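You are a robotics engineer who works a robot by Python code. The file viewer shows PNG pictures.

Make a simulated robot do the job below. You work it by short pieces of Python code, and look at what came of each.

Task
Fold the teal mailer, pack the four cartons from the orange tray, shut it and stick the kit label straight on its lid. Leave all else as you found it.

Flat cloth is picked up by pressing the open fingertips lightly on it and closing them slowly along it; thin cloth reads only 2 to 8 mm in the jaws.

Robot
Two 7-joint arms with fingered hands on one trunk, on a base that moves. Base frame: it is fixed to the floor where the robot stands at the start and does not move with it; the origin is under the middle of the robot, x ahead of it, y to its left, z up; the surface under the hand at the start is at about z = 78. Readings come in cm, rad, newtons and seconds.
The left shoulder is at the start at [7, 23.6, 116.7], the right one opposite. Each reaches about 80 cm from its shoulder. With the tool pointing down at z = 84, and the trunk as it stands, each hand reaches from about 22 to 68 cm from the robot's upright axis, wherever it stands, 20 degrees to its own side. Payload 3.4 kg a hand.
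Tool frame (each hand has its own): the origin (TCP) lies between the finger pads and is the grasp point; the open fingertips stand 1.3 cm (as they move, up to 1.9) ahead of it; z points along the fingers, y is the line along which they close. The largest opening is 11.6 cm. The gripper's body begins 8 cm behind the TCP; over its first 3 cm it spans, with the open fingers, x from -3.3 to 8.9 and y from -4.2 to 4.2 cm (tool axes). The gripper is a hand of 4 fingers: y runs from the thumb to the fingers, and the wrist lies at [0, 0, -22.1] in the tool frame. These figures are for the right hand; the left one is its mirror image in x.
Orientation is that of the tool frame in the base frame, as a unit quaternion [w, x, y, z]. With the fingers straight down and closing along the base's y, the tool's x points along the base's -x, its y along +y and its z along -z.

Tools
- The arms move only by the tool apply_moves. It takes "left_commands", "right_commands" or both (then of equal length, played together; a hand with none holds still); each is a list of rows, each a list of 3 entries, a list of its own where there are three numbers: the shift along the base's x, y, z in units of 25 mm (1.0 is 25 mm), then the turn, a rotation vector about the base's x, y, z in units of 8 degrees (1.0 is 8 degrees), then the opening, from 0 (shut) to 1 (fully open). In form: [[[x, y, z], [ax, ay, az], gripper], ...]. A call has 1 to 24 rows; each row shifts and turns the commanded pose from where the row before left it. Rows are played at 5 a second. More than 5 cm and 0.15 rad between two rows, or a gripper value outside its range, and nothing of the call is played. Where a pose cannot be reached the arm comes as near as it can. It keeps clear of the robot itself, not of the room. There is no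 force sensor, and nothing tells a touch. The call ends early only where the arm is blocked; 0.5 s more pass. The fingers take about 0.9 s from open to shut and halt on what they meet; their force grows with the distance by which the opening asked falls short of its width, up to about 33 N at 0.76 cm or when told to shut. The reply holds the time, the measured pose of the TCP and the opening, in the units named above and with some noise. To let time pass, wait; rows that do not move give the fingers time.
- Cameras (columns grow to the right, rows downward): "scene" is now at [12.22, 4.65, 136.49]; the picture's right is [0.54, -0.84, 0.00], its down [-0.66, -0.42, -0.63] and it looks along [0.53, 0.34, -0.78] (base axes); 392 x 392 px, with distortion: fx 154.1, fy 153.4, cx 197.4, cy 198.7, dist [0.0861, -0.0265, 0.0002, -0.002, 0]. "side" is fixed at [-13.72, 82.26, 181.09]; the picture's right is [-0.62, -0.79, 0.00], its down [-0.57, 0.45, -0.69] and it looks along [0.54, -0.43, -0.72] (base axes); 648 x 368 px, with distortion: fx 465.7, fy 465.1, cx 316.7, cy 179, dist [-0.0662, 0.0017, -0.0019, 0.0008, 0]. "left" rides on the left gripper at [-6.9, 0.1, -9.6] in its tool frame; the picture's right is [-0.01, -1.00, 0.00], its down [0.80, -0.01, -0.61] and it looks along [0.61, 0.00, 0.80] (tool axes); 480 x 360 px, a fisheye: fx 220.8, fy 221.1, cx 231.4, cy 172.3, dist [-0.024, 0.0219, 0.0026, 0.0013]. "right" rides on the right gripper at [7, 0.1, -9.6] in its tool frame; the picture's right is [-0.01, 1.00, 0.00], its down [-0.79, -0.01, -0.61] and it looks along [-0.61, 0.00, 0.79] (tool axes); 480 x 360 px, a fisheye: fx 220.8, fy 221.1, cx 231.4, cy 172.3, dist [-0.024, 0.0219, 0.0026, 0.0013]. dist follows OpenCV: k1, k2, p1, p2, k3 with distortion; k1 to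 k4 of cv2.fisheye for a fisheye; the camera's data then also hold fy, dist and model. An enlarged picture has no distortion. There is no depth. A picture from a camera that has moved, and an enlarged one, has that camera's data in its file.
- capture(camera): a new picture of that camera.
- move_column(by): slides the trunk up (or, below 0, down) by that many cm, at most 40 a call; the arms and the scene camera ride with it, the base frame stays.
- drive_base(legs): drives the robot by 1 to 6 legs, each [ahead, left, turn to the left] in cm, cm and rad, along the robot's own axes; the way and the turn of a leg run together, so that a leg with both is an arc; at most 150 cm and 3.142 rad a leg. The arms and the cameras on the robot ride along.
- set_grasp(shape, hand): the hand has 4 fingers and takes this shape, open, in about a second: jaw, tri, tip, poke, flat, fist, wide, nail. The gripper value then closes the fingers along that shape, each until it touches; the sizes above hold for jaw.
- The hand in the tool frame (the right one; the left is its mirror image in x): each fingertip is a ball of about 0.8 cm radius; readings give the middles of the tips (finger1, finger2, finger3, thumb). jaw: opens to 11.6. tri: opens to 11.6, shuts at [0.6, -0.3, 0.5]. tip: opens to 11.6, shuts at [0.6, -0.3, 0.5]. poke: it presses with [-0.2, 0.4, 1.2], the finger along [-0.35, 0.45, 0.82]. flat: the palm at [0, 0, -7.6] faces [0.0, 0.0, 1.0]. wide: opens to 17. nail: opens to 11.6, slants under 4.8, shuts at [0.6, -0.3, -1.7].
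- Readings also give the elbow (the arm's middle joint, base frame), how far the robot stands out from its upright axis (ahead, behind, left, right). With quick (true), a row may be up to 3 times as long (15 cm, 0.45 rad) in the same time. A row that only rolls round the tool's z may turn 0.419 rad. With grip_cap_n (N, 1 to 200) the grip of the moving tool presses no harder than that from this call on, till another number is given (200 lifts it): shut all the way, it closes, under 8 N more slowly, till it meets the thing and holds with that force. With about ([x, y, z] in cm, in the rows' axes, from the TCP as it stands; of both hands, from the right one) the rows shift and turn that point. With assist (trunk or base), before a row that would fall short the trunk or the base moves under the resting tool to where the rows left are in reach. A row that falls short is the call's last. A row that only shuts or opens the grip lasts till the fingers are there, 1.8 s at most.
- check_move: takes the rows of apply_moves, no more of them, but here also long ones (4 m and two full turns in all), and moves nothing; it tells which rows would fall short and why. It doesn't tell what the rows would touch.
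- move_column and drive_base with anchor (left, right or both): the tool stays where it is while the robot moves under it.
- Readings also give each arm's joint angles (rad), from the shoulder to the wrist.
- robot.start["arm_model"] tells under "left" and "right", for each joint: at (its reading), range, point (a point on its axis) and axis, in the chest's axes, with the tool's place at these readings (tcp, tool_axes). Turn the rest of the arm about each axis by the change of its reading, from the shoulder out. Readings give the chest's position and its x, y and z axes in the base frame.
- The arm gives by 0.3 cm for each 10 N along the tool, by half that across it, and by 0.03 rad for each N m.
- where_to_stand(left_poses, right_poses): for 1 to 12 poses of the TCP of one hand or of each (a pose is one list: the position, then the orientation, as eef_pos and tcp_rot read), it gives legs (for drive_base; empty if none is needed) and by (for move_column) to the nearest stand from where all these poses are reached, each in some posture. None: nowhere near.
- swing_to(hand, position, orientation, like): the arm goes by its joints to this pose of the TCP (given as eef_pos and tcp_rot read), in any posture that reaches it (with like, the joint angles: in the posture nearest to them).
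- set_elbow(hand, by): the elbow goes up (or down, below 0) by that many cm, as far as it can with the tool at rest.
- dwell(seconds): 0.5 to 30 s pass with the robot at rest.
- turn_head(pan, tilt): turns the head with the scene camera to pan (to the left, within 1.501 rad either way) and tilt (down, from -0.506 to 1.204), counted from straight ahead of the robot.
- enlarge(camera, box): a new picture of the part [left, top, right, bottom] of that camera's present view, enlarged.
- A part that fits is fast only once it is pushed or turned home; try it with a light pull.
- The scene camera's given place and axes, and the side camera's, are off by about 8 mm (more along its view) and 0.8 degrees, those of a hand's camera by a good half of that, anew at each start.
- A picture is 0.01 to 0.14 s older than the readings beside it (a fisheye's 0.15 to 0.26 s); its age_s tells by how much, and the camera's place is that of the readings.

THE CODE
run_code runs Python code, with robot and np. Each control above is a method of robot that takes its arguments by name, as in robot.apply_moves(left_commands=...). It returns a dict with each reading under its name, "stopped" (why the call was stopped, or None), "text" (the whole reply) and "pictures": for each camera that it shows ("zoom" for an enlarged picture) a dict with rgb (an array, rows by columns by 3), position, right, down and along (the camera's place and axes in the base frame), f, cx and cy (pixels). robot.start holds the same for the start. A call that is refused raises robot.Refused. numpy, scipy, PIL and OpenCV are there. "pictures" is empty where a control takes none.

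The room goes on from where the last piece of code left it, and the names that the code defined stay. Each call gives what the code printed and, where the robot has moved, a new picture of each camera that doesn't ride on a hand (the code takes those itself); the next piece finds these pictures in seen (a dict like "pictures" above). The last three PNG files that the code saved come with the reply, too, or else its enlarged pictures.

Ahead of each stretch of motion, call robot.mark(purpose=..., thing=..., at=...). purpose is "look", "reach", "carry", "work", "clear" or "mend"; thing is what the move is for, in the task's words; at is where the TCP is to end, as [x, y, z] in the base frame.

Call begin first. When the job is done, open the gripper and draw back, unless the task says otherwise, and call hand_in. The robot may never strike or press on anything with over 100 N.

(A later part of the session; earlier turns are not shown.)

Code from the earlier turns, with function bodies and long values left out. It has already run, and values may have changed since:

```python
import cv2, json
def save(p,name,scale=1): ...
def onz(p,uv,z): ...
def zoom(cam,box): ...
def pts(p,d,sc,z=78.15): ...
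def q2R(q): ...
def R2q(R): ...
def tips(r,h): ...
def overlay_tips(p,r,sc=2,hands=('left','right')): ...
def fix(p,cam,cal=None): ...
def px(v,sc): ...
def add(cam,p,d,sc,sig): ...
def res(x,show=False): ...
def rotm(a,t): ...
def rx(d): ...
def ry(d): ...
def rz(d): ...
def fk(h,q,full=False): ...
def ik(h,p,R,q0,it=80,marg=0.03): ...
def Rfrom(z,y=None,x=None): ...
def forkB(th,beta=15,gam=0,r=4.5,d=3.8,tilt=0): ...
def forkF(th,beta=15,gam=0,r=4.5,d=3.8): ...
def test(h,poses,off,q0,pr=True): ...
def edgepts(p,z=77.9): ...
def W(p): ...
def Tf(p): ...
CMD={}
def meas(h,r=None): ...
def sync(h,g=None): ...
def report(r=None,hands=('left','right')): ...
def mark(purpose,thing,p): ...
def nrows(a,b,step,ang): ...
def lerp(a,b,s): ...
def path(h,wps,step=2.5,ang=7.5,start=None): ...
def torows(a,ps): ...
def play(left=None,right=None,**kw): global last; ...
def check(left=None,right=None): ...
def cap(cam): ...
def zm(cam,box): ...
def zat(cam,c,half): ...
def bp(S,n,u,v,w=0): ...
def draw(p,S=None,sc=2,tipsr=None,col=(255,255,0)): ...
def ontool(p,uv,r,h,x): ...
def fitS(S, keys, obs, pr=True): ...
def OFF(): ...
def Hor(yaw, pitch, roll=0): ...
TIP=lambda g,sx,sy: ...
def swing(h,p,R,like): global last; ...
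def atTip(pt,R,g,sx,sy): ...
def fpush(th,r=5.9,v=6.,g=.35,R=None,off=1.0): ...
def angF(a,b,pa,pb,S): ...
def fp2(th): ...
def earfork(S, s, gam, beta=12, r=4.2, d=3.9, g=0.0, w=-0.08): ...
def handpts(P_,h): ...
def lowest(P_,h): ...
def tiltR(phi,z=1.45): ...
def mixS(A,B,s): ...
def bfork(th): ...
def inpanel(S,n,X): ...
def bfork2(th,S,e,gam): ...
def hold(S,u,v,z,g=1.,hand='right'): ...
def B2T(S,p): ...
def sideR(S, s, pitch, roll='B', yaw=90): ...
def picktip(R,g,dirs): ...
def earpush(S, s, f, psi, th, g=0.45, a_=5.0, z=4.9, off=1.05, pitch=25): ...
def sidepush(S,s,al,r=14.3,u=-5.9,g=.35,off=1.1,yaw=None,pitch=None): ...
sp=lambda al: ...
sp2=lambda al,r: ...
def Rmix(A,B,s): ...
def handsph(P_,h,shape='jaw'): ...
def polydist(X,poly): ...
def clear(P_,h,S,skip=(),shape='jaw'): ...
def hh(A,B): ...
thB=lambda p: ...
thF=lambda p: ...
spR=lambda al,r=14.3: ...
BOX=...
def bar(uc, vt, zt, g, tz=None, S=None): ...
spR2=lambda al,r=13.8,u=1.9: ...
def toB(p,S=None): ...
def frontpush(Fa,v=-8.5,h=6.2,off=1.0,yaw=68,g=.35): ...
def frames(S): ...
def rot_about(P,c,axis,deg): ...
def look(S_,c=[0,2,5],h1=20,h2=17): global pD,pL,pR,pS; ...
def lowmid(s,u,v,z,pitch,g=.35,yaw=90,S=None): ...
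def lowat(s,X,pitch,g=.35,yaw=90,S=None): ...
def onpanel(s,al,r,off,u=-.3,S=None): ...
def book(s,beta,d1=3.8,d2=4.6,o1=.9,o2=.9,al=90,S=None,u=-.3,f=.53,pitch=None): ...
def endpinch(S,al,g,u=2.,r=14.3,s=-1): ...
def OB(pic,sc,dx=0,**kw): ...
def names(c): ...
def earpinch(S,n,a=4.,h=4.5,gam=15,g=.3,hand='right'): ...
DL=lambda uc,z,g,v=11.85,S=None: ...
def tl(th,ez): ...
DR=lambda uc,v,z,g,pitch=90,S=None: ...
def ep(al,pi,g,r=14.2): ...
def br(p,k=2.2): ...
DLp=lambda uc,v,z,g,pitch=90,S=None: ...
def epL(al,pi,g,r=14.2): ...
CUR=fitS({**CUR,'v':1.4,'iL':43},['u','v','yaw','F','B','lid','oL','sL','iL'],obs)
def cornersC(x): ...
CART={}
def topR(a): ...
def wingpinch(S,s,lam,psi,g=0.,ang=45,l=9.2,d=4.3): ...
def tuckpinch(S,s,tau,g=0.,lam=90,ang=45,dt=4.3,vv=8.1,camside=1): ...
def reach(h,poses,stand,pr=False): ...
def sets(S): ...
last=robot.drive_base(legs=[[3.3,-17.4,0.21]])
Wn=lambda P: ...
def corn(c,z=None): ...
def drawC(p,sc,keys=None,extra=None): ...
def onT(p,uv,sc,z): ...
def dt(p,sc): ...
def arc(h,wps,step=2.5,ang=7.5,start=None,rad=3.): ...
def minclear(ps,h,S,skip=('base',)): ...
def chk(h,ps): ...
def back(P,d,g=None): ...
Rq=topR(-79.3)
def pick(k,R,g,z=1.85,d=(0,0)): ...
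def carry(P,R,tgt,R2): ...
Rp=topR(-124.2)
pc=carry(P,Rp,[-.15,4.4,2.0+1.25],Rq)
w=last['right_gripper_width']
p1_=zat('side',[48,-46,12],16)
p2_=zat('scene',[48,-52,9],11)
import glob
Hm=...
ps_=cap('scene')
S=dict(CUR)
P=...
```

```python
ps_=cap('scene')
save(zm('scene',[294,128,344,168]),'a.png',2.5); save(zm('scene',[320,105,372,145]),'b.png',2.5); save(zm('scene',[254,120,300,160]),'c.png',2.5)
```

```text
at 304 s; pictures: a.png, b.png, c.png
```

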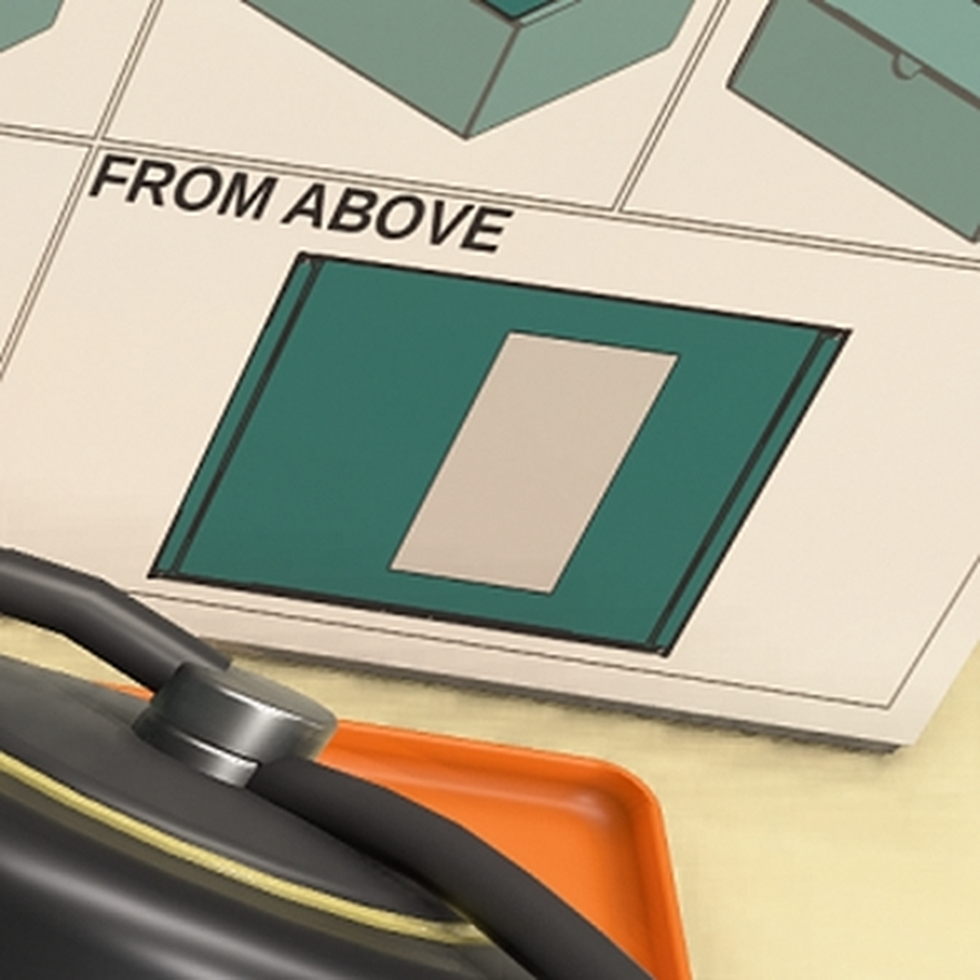

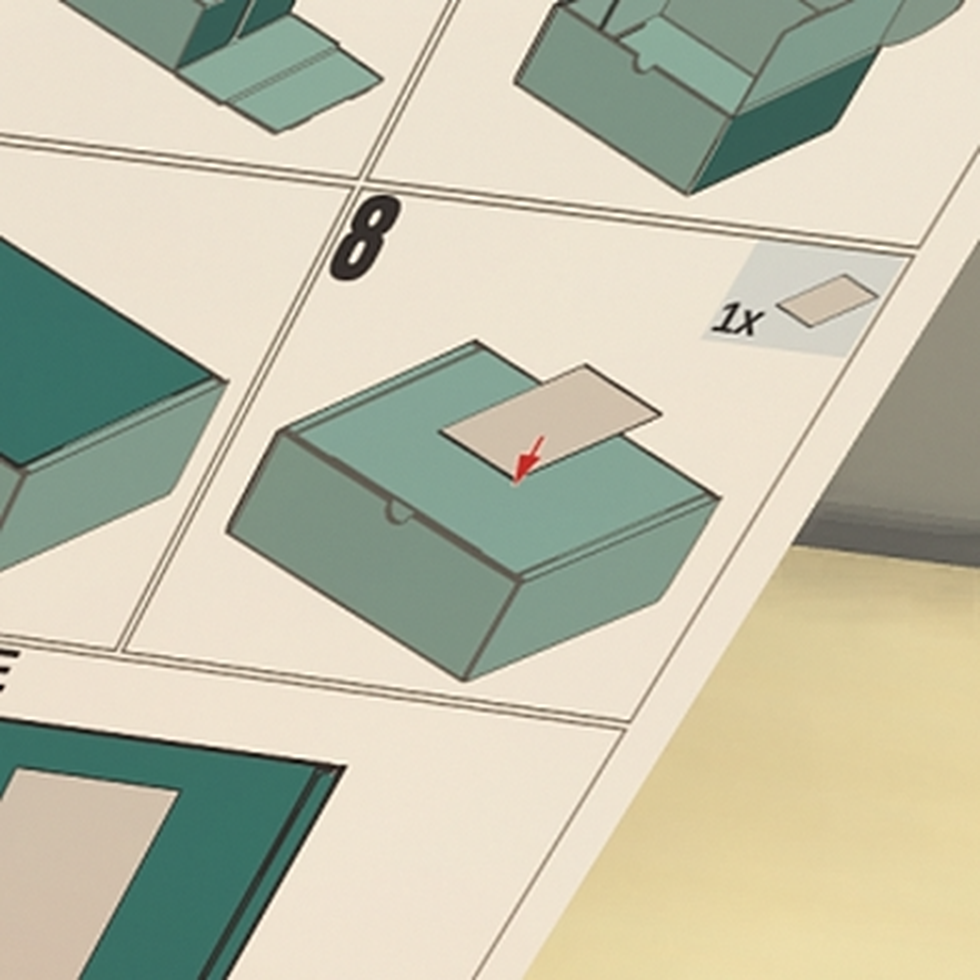

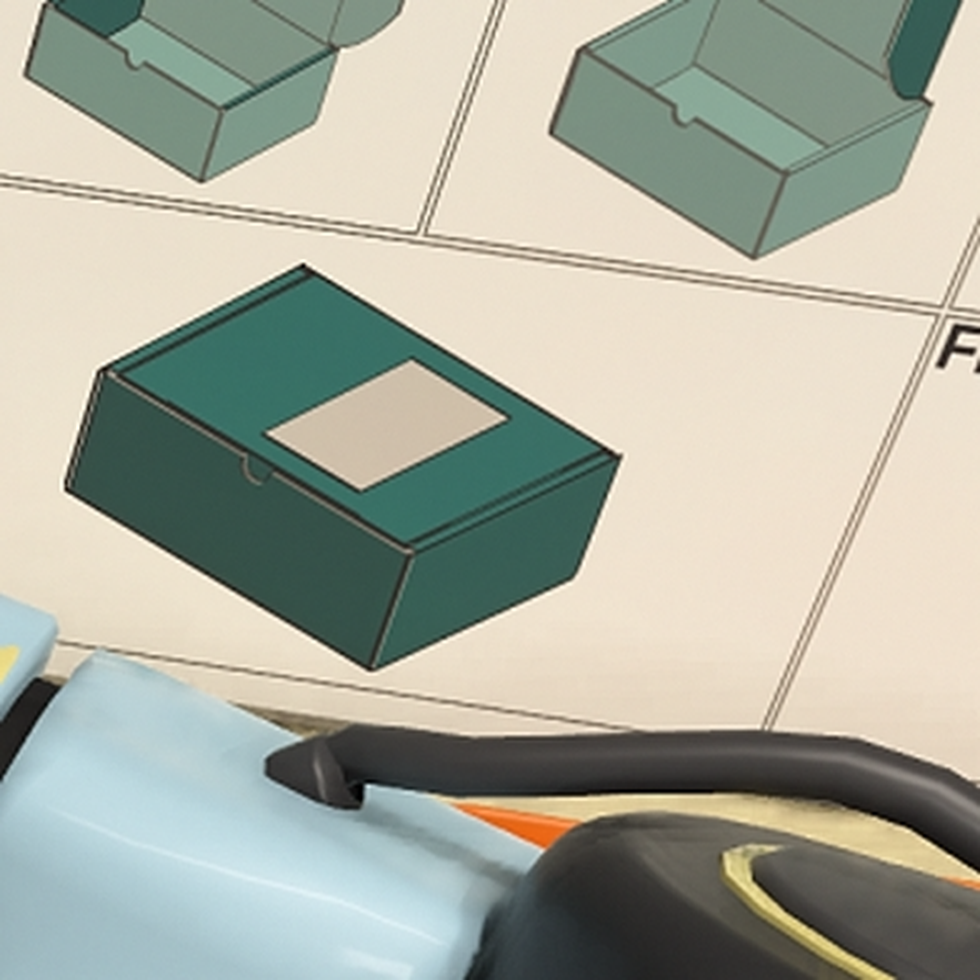

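```python
S=dict(CUR); LAM=95.5
TP=tuckpinch(S,-1,0,g=.3,lam=LAM)
st=[CMD['right'][0],Rq,.56]
pT=arc('right',[(B2T(BOX,[-.15,4.4,11.5]),Rq,.56),(B2T(BOX,[0,-7,23]),lerp(st,TP,.45)[1],.4),(B2T(BOX,[2.5,-14,31.5]),lerp(st,TP,.9)[1],.3),back(TP,7.5),back(TP,5)],start=st,rad=2,step=3)
print(len(pT),minclear(pT,'right',CUR),min(hh(CMD['left'],P) for P in pT))
def chk2(ls,rs):
    r=robot.check_move(left_commands=torows(CMD['left'],ls),right_commands=torows(CMD['right'],rs)); print(r['text'].split('fingertips')[0][:700])
S6={**S,'u':S['u']-6}
rs=[pT[3],pT[8],pT[13],back(TP,7.5),TP]+[tuckpinch(S,-1,t,lam=LAM) for t in (30,60,90,114,65)]+[back(tuckpinch(S,-1,65,lam=LAM),6),back(wingpinch(S,-1,LAM,0),7),wingpinch(S,-1,LAM,0)]
ls=[CMD['left']]*4+[wingpinch(S,1,LAM,0)]*9
for S_,lam,psi in ((S,LAM,30),(S,LAM,60),(S,LAM,95),({**S,'u':S['u']-2},80,94),({**S,'u':S['u']-4},65,93),(S6,55,92),(S6,48,92)):
    rs.append(wingpinch(S_,-1,lam,psi)); ls.append(wingpinch(S_,1,lam,psi))
chk2(ls,rs)
```

```text
16 (0, (2.2, 'lid', 'pip'), array([-0.1,  4.4,  6. ])) (8.2, 'tip', 'cam')
every row is in reach
left
at 304 s; pictures: scene, side
```

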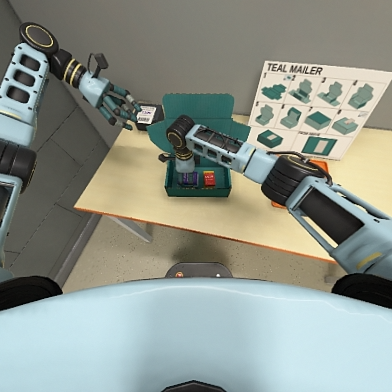

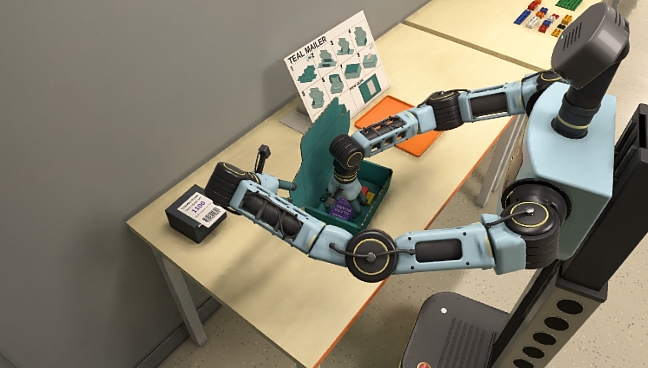

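```python
mark('clear','purple carton',B2T(BOX,[-.15,4.4,11.5]))
play(right=path('right',[(CMD['right'][0]+[0,0,-.1],None,0,1),(None,None,.56,1)]))
mark('reach','teal mailer tuck flap',TP[0])
play(right=pT,grip_cap_n=200); report()
look(CUR,[3,0,15],20,20)
```

```text
left p [26.69 15.86 22.77] err [-0.03 -0.    0.12] rot err [-0.   0.2 -0.4] w 4.11 q [1.265, 0.522, -0.745, 0.771, 1.7, -1.785, 0.251]
   tips [[29.79, 14.77, 23.58], [29.05, 17.31, 20.77], [23.63, 16.28, 21.39], [24.36, 13.79, 24.11]]
right p [ 33.62 -16.35  30.87] err [-0.01  0.06 -0.06] rot err [-0.3  0.1 -0.1] w 3.36 q [1.318, 0.398, -0.62, 0.951, 1.604, -1.791, 0.593]
   tips [[35.87, -14.2, 31.7], [36.06, -16.94, 28.99], [31.24, -17.87, 29.36], [30.99, -15.09, 32.15]]
t 309.0 chest [-26.8 -16.8  38.8]
at 309 s; pictures: scene, side, a.png, b.png, c.png
```

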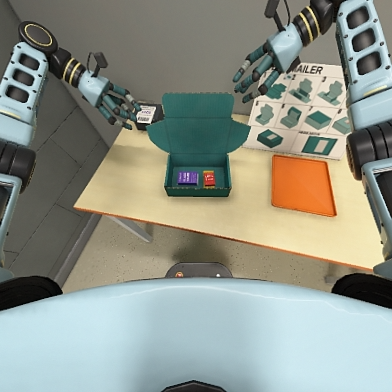

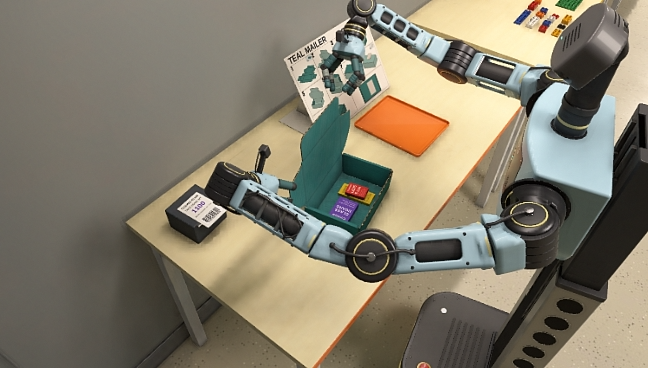

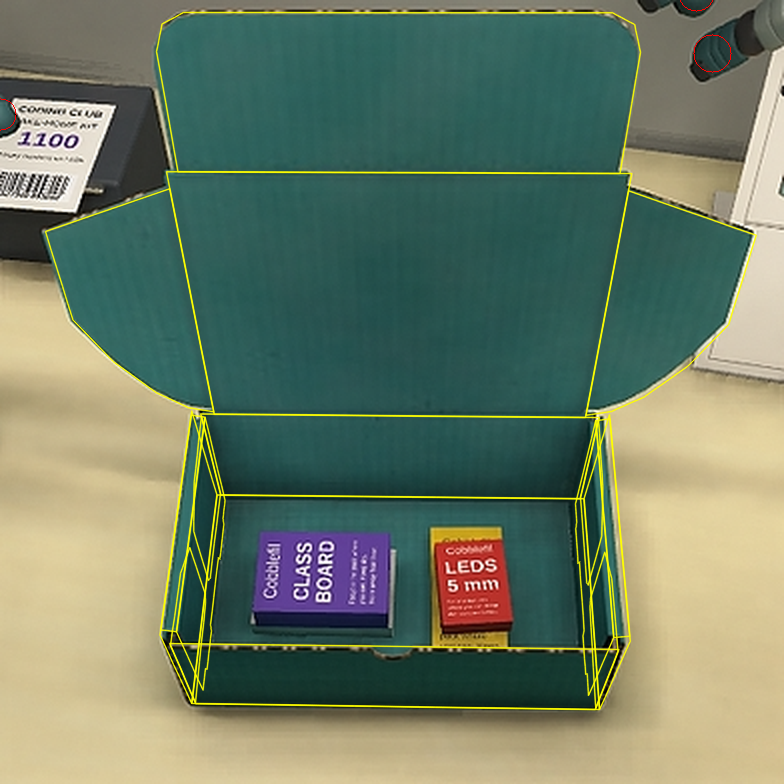

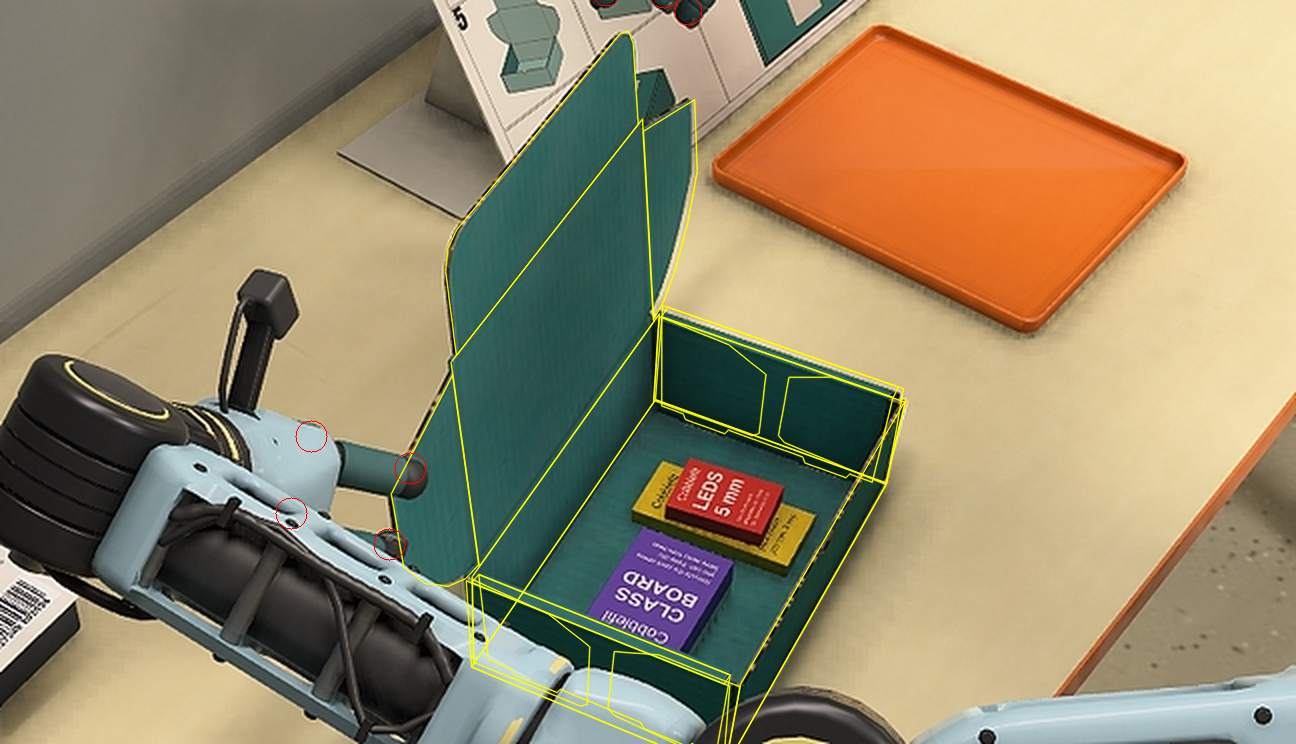

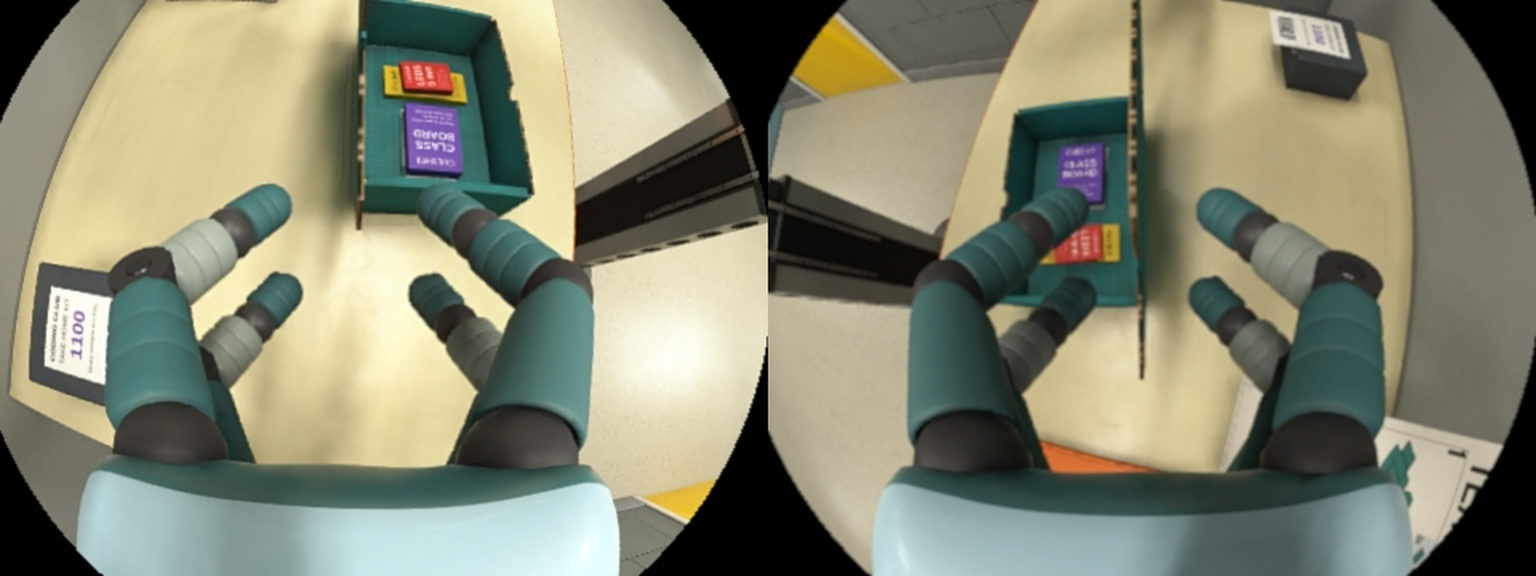

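```python
zL=zat('left',B2T(BOX,[7,12,15]),12); zR=zat('right',B2T(BOX,[8,-8,24]),9)
save(draw({**zL,'rgb':br(zL)},CUR,2),'a.png'); save(draw({**zR,'rgb':br(zR)},CUR,2),'b.png')
```

```text
at 309 s; pictures: a.png, b.png
```

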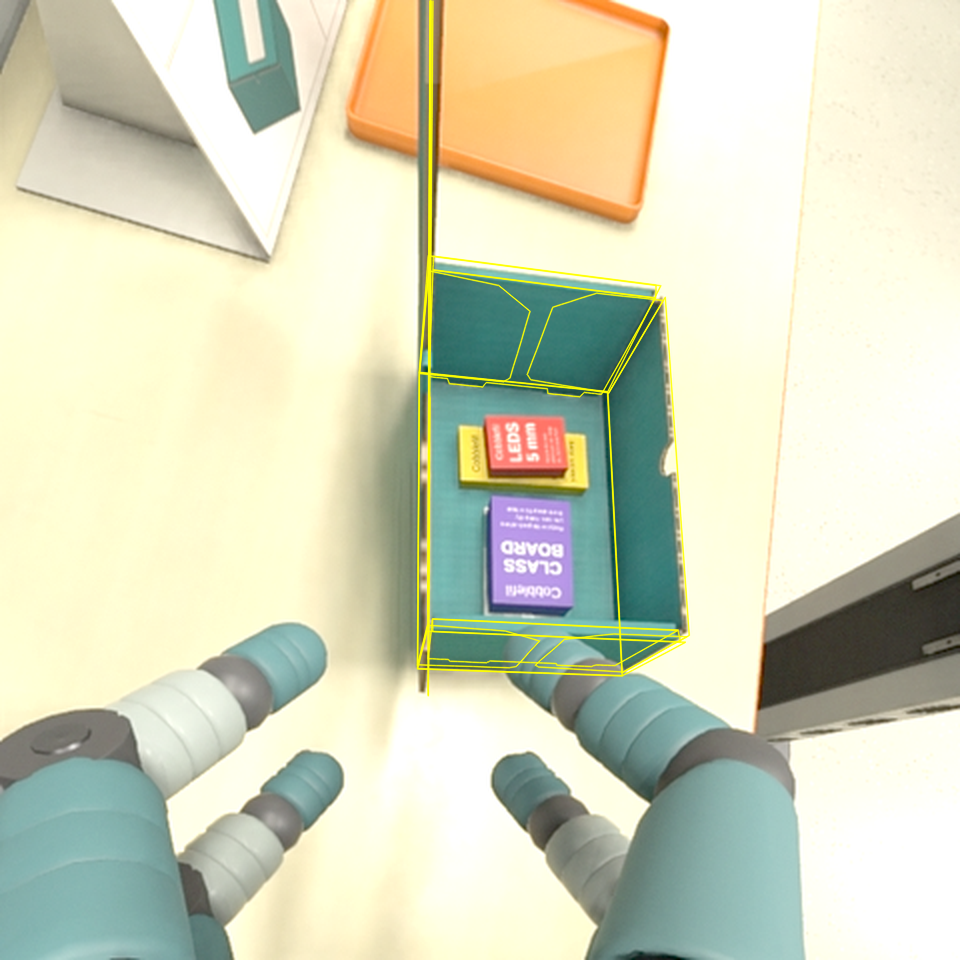

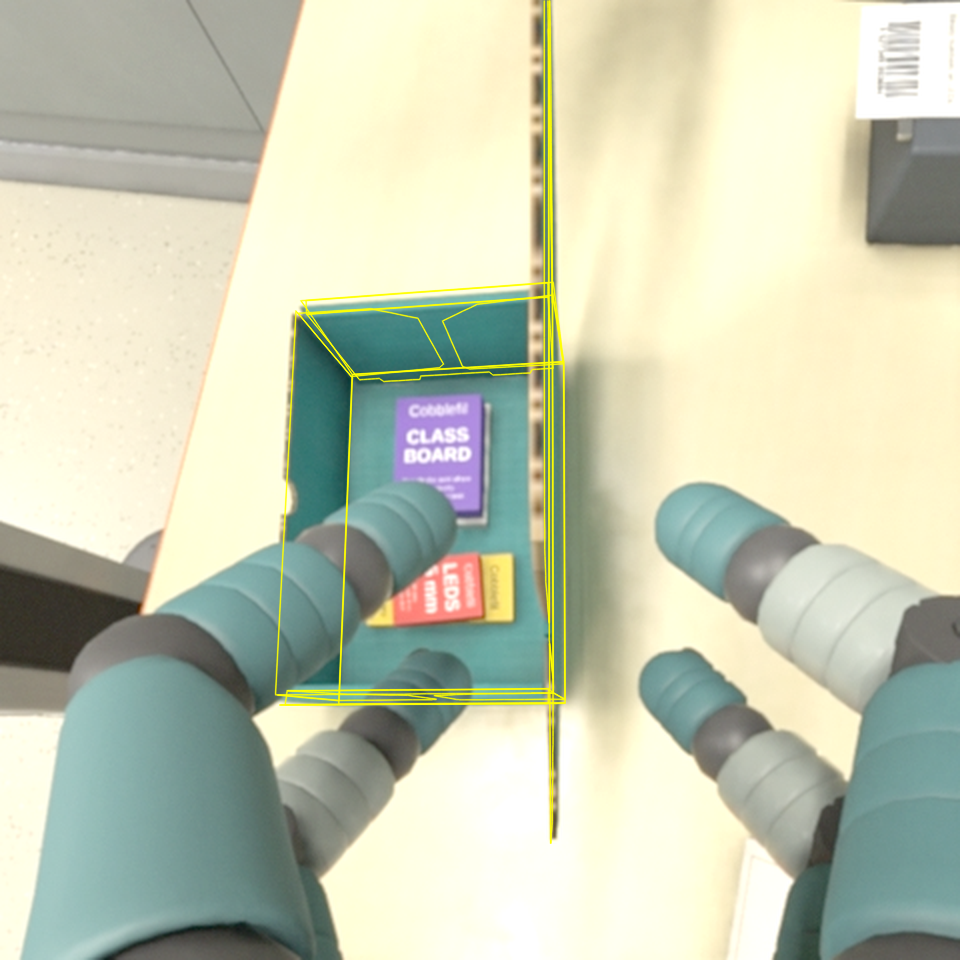

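```python
LAM=95.0; S=dict(CUR)
WL=wingpinch(S,1,LAM,0,g=.3); TP=tuckpinch(S,-1,2,g=.3,lam=LAM)
mark('reach','teal mailer tuck flap',TP[0])
pl=path('left',[(WL[0],WL[1],.25,4)]); pr=path('right',[(TP[0],TP[1],.25,4)])
play(left=pl,right=pr)
play(left=path('left',[(None,None,0,1)]),right=path('right',[(None,None,0,1)]),grip_cap_n=200); report()
mark('work','teal mailer tuck flap',tuckpinch(S,-1,115,lam=LAM)[0])
play(right=[tuckpinch(S,-1,t,lam=LAM) for t in np.linspace(2,50,9)[1:]]); report()
C1={**CUR,'tuck':50}
look(C1,[3,0,15],20,20)
```

```text
left p [27.04 10.43 17.34] err [-0.08 -0.11 -0.04] rot err [ 0.1  0.2 -0.5] w 0.21 q [1.121, 0.504, -0.789, 0.935, 1.707, -1.618, 0.309]
   tips [[27.89, 8.95, 18.31], [27.22, 11.49, 15.73], [26.04, 11.27, 15.76], [26.7, 8.88, 18.44]]
right p [ 32.28 -12.97  27.3 ] err [-0.02  0.09 -0.14] rot err [-0.2 -0.1 -0.1] w 0.0 q [1.196, 0.401, -0.651, 1.114, 1.58, -1.663, 0.627]
   tips [[32.83, -11.27, 28.3], [33.1, -13.86, 25.71], [31.79, -14.25, 25.73], [31.5, -11.42, 28.39]]
t 312.2 chest [-26.7 -16.7  38.9]
left p [27.04 10.38 17.37] err [-0.07 -0.17 -0.01] rot err [ 0.3 -0.2 -0.4] w 0.21 q [1.121, 0.504, -0.789, 0.937, 1.705, -1.616, 0.304]
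   tips [[27.9, 8.89, 18.34], [27.24, 11.44, 15.77], [26.05, 11.22, 15.79], [26.71, 8.82, 18.46]]
right p [ 28.65 -13.68  26.29] err [-0.17  0.04  0.17] rot err [ 0.   0.1 -0.6] w 0.0 q [0.684, 0.757, -0.539, 1.981, 1.237, -1.023, 0.466]
   tips [[28.21, -12.16, 27.6], [30.4, -14.47, 25.59], [29.53, -14.7, 24.7], [27.42, -12.31, 26.9]]
t 314.3 chest [-26.9 -16.8  38.9]
at 314 s; pictures: scene, side, a.png, b.png, c.png
```

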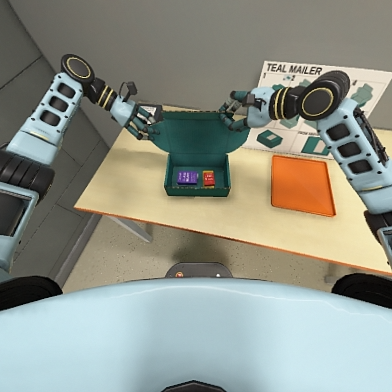

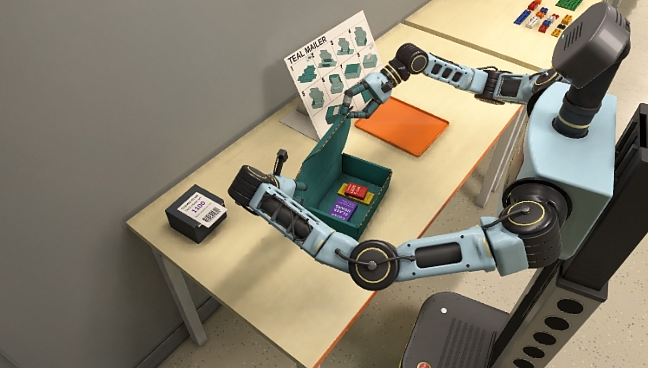

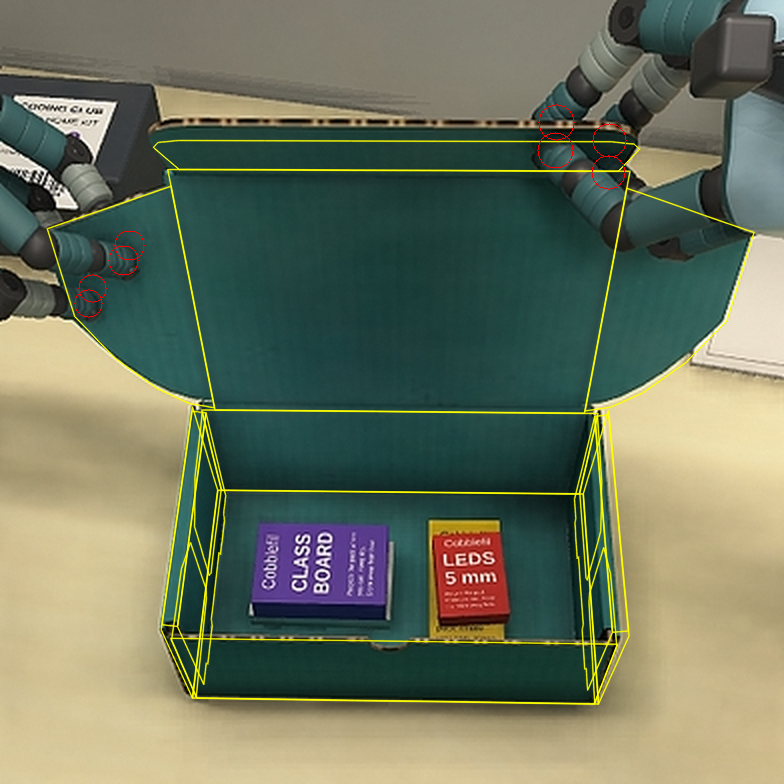

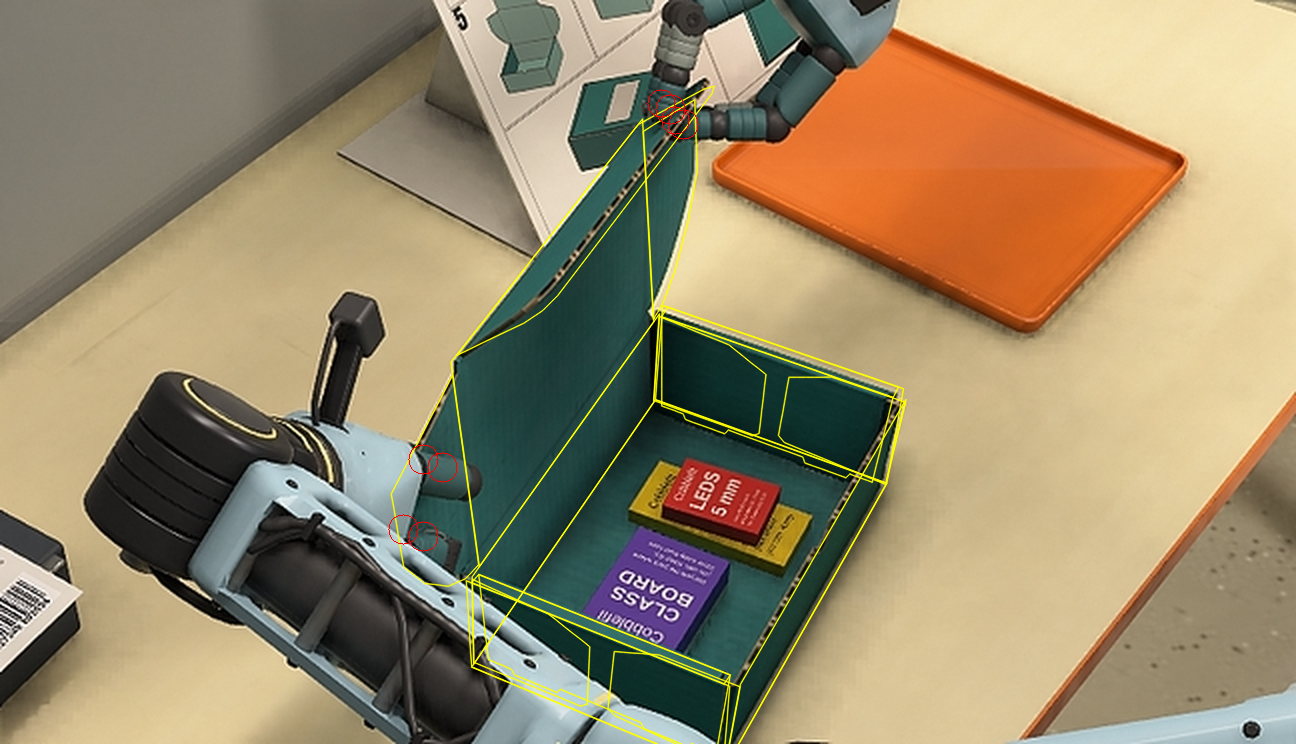

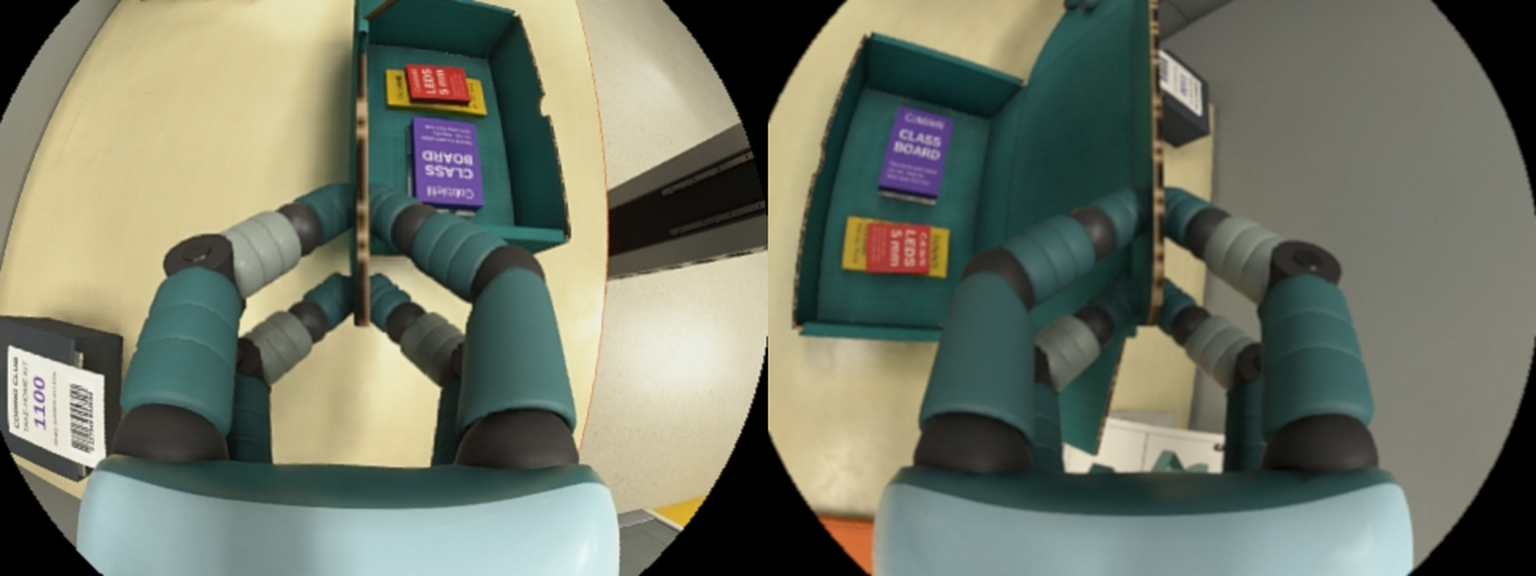

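```python
pr=[tuckpinch(S,-1,t,lam=LAM) for t in np.linspace(50,117,11)[1:]]
check(right=pr)
play(right=pr); report()
C1={**CUR,'tuck':112}
look(C1,[3,0,15],20,20)
```

```text
every row is in reach
right fingertips at the last pose, as now bent (base frame): [[56.7, 16.2, 99.3], [60.2, 14.8, 100.1], [60.6, 15.0, 99.0], [57.1, 16.2, 98.2]]
left p [27.05 10.41 17.33] err [-0.06 -0.13 -0.05] rot err [ 0.2 -0.  -0.3] w 0.19 q [1.122, 0.503, -0.789, 0.93, 1.705, -1.616, 0.304]
   tips [[27.91, 8.94, 18.3], [27.24, 11.48, 15.73], [26.06, 11.25, 15.75], [26.72, 8.86, 18.42]]
right p [ 27.61 -13.76  21.37] err [-0.15  0.16  0.27] rot err [ 0.1 -0.3  0.1] w 0.0 q [0.34, 0.834, -0.822, 1.833, 0.651, 0.393, -0.119]
   tips [[26.07, -12.45, 21.72], [29.05, -14.6, 22.56], [29.53, -14.57, 21.39], [26.43, -12.49, 20.53]]
t 316.7 chest [-27.  -16.8  38.9]
at 317 s; pictures: scene, side, a.png, b.png, c.png
```

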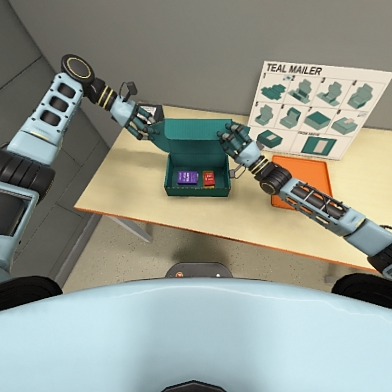

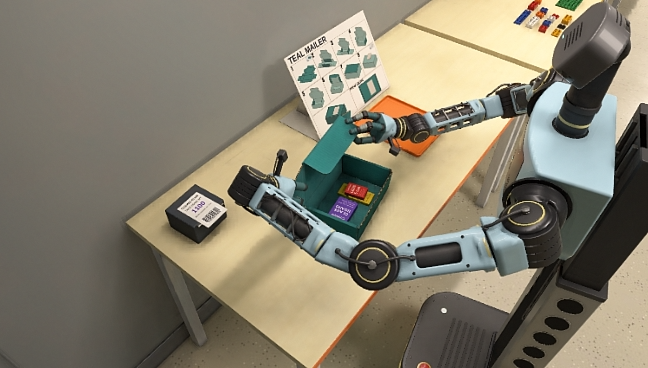

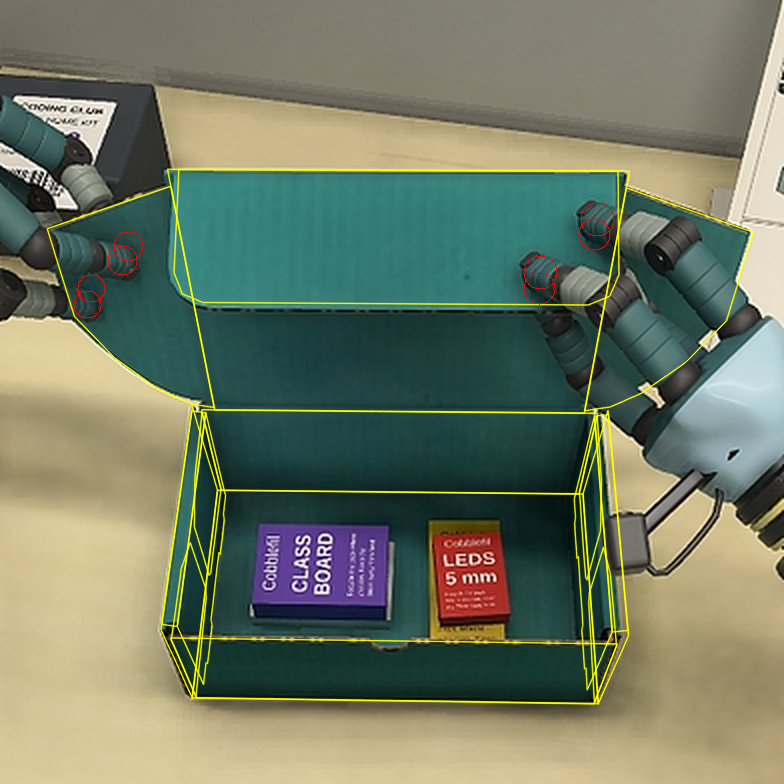

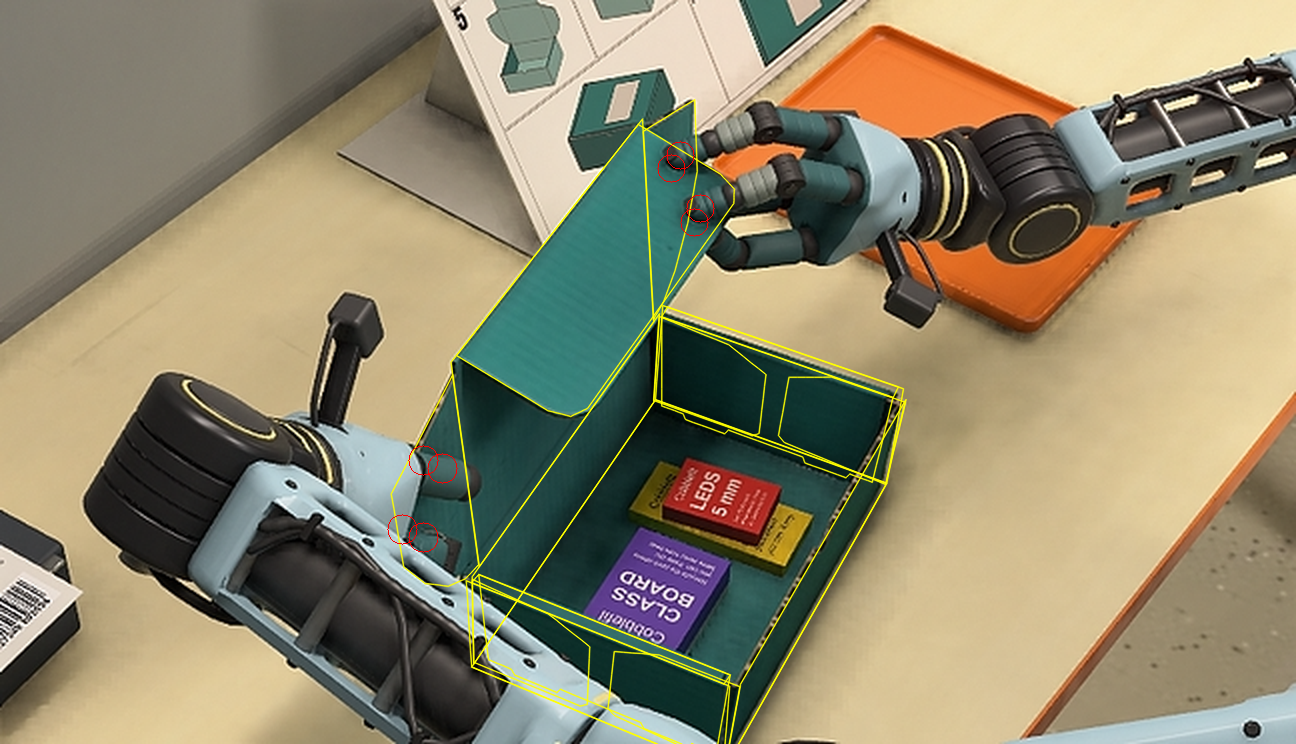

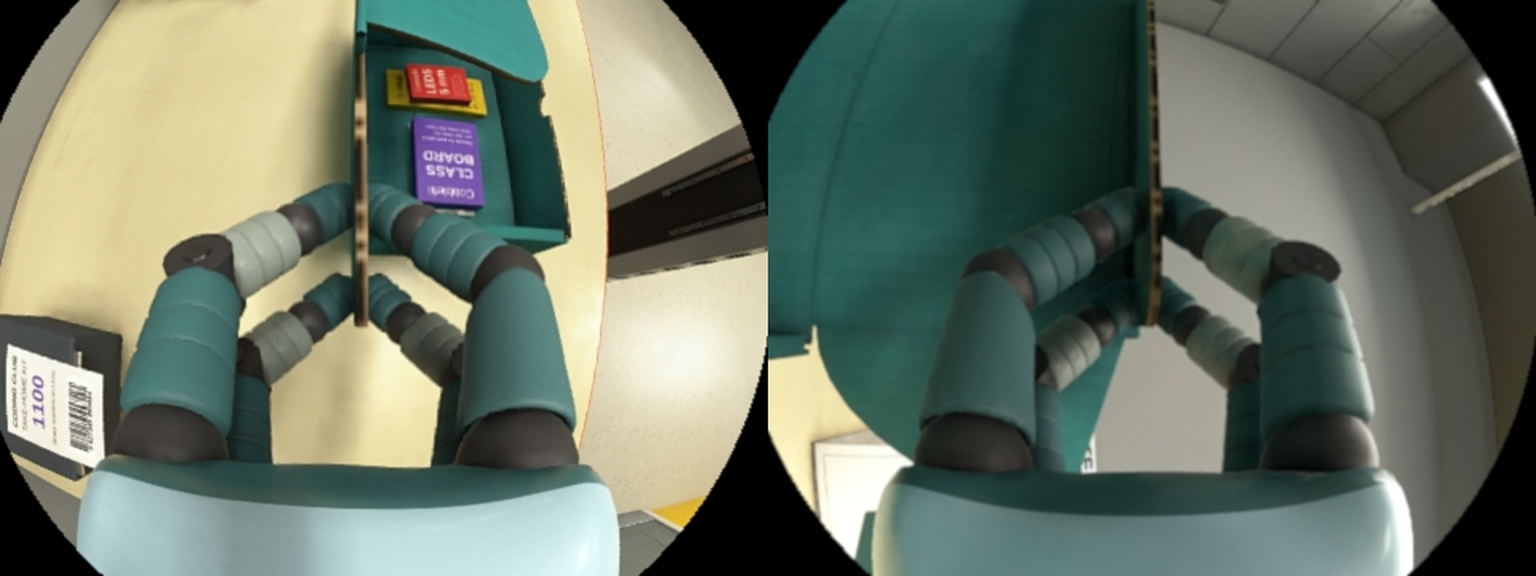

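```python
WR=wingpinch(S,-1,LAM,0,g=.3)
pa=[tuckpinch(S,-1,t,g=g_,lam=LAM) for t,g_ in ((110,0),(103,0),(96,0),(89,0),(82,0),(76,.1),(70,.2),(66,.28))]
T66=tuckpinch(S,-1,64,g=.3,lam=LAM)
mid=back(T66,6.5)
pb=arc('right',[mid,(B2T(BOX,[6,-21,26]),lerp(T66,WR,.65)[1],.3),back(WR,7),back(WR,5)],start=pa[-1],rad=1.5)
C1={**CUR,'tuck':62}
print(len(pb),[clear(P,'right',C1) for P in pb])
check(right=pa+pb)
```

```text
12 [(1.2, 'tuck', 'tip'), (2.4, 'tuck', 'tip'), (3.4, 'tuck', 'tip'), (3.7, 'tuck', 'tip'), (4.5, 'tuck', 'tip'), (5.4, 'tuck', 'tip'), (5.9, 'wR', 'tip'), (5.8, 'wR', 'tip'), (5.0, 'wR', 'tip'), (4.1, 'wR', 'tip'), (3.6, 'wR', 'tip'), (2.3, 'wR', 'tip')]
every row is in reach
right fingertips at the last pose, as now bent (base frame): [[67.0, 9.0, 99.7], [67.7, 6.4, 97.1], [66.6, 5.9, 97.2], [66.0, 8.5, 99.9]]
at 317 s; pictures: scene, side
```

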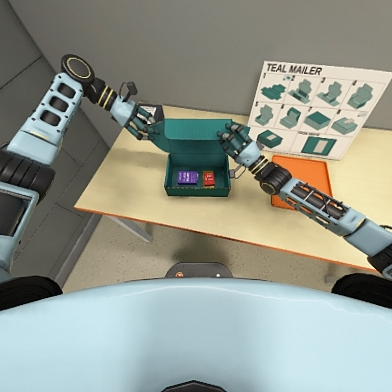

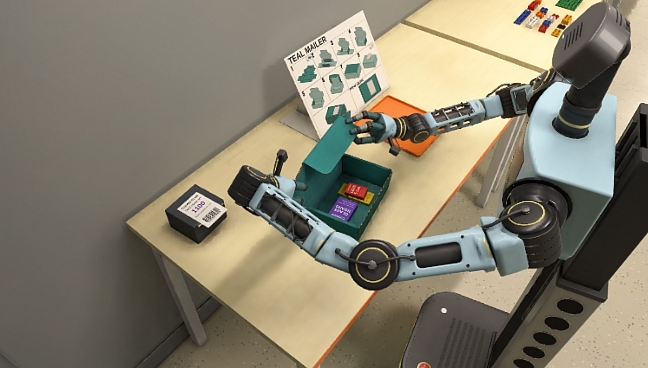

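```python
mark('clear','teal mailer tuck flap',mid[0])
play(right=pa+pb[:3])
mark('reach','teal mailer right wing',WR[0])
play(right=pb[3:]); report()
look(C1,[3,0,15],20,20)
```

```text
left p [27.09 10.42 17.35] err [-0.03 -0.13 -0.03] rot err [ 0.2  0.2 -0.3] w 0.19 q [1.121, 0.506, -0.789, 0.937, 1.707, -1.62, 0.311]
   tips [[27.95, 8.94, 18.32], [27.26, 11.48, 15.75], [26.08, 11.25, 15.77], [26.76, 8.86, 18.44]]
right p [ 33.92 -23.68  20.89] err [ 0.02  0.06 -0.01] rot err [0.  0.1 0. ] w 3.59 q [1.094, 0.588, -0.644, 1.025, 1.669, -1.709, 0.382]
   tips [[36.19, -21.56, 21.69], [36.51, -24.26, 19.05], [31.56, -25.19, 19.46], [31.23, -22.52, 22.16]]
t 321.7 chest [-26.9 -16.8  38.9]
at 322 s; pictures: scene, side, a.png, b.png, c.png
```

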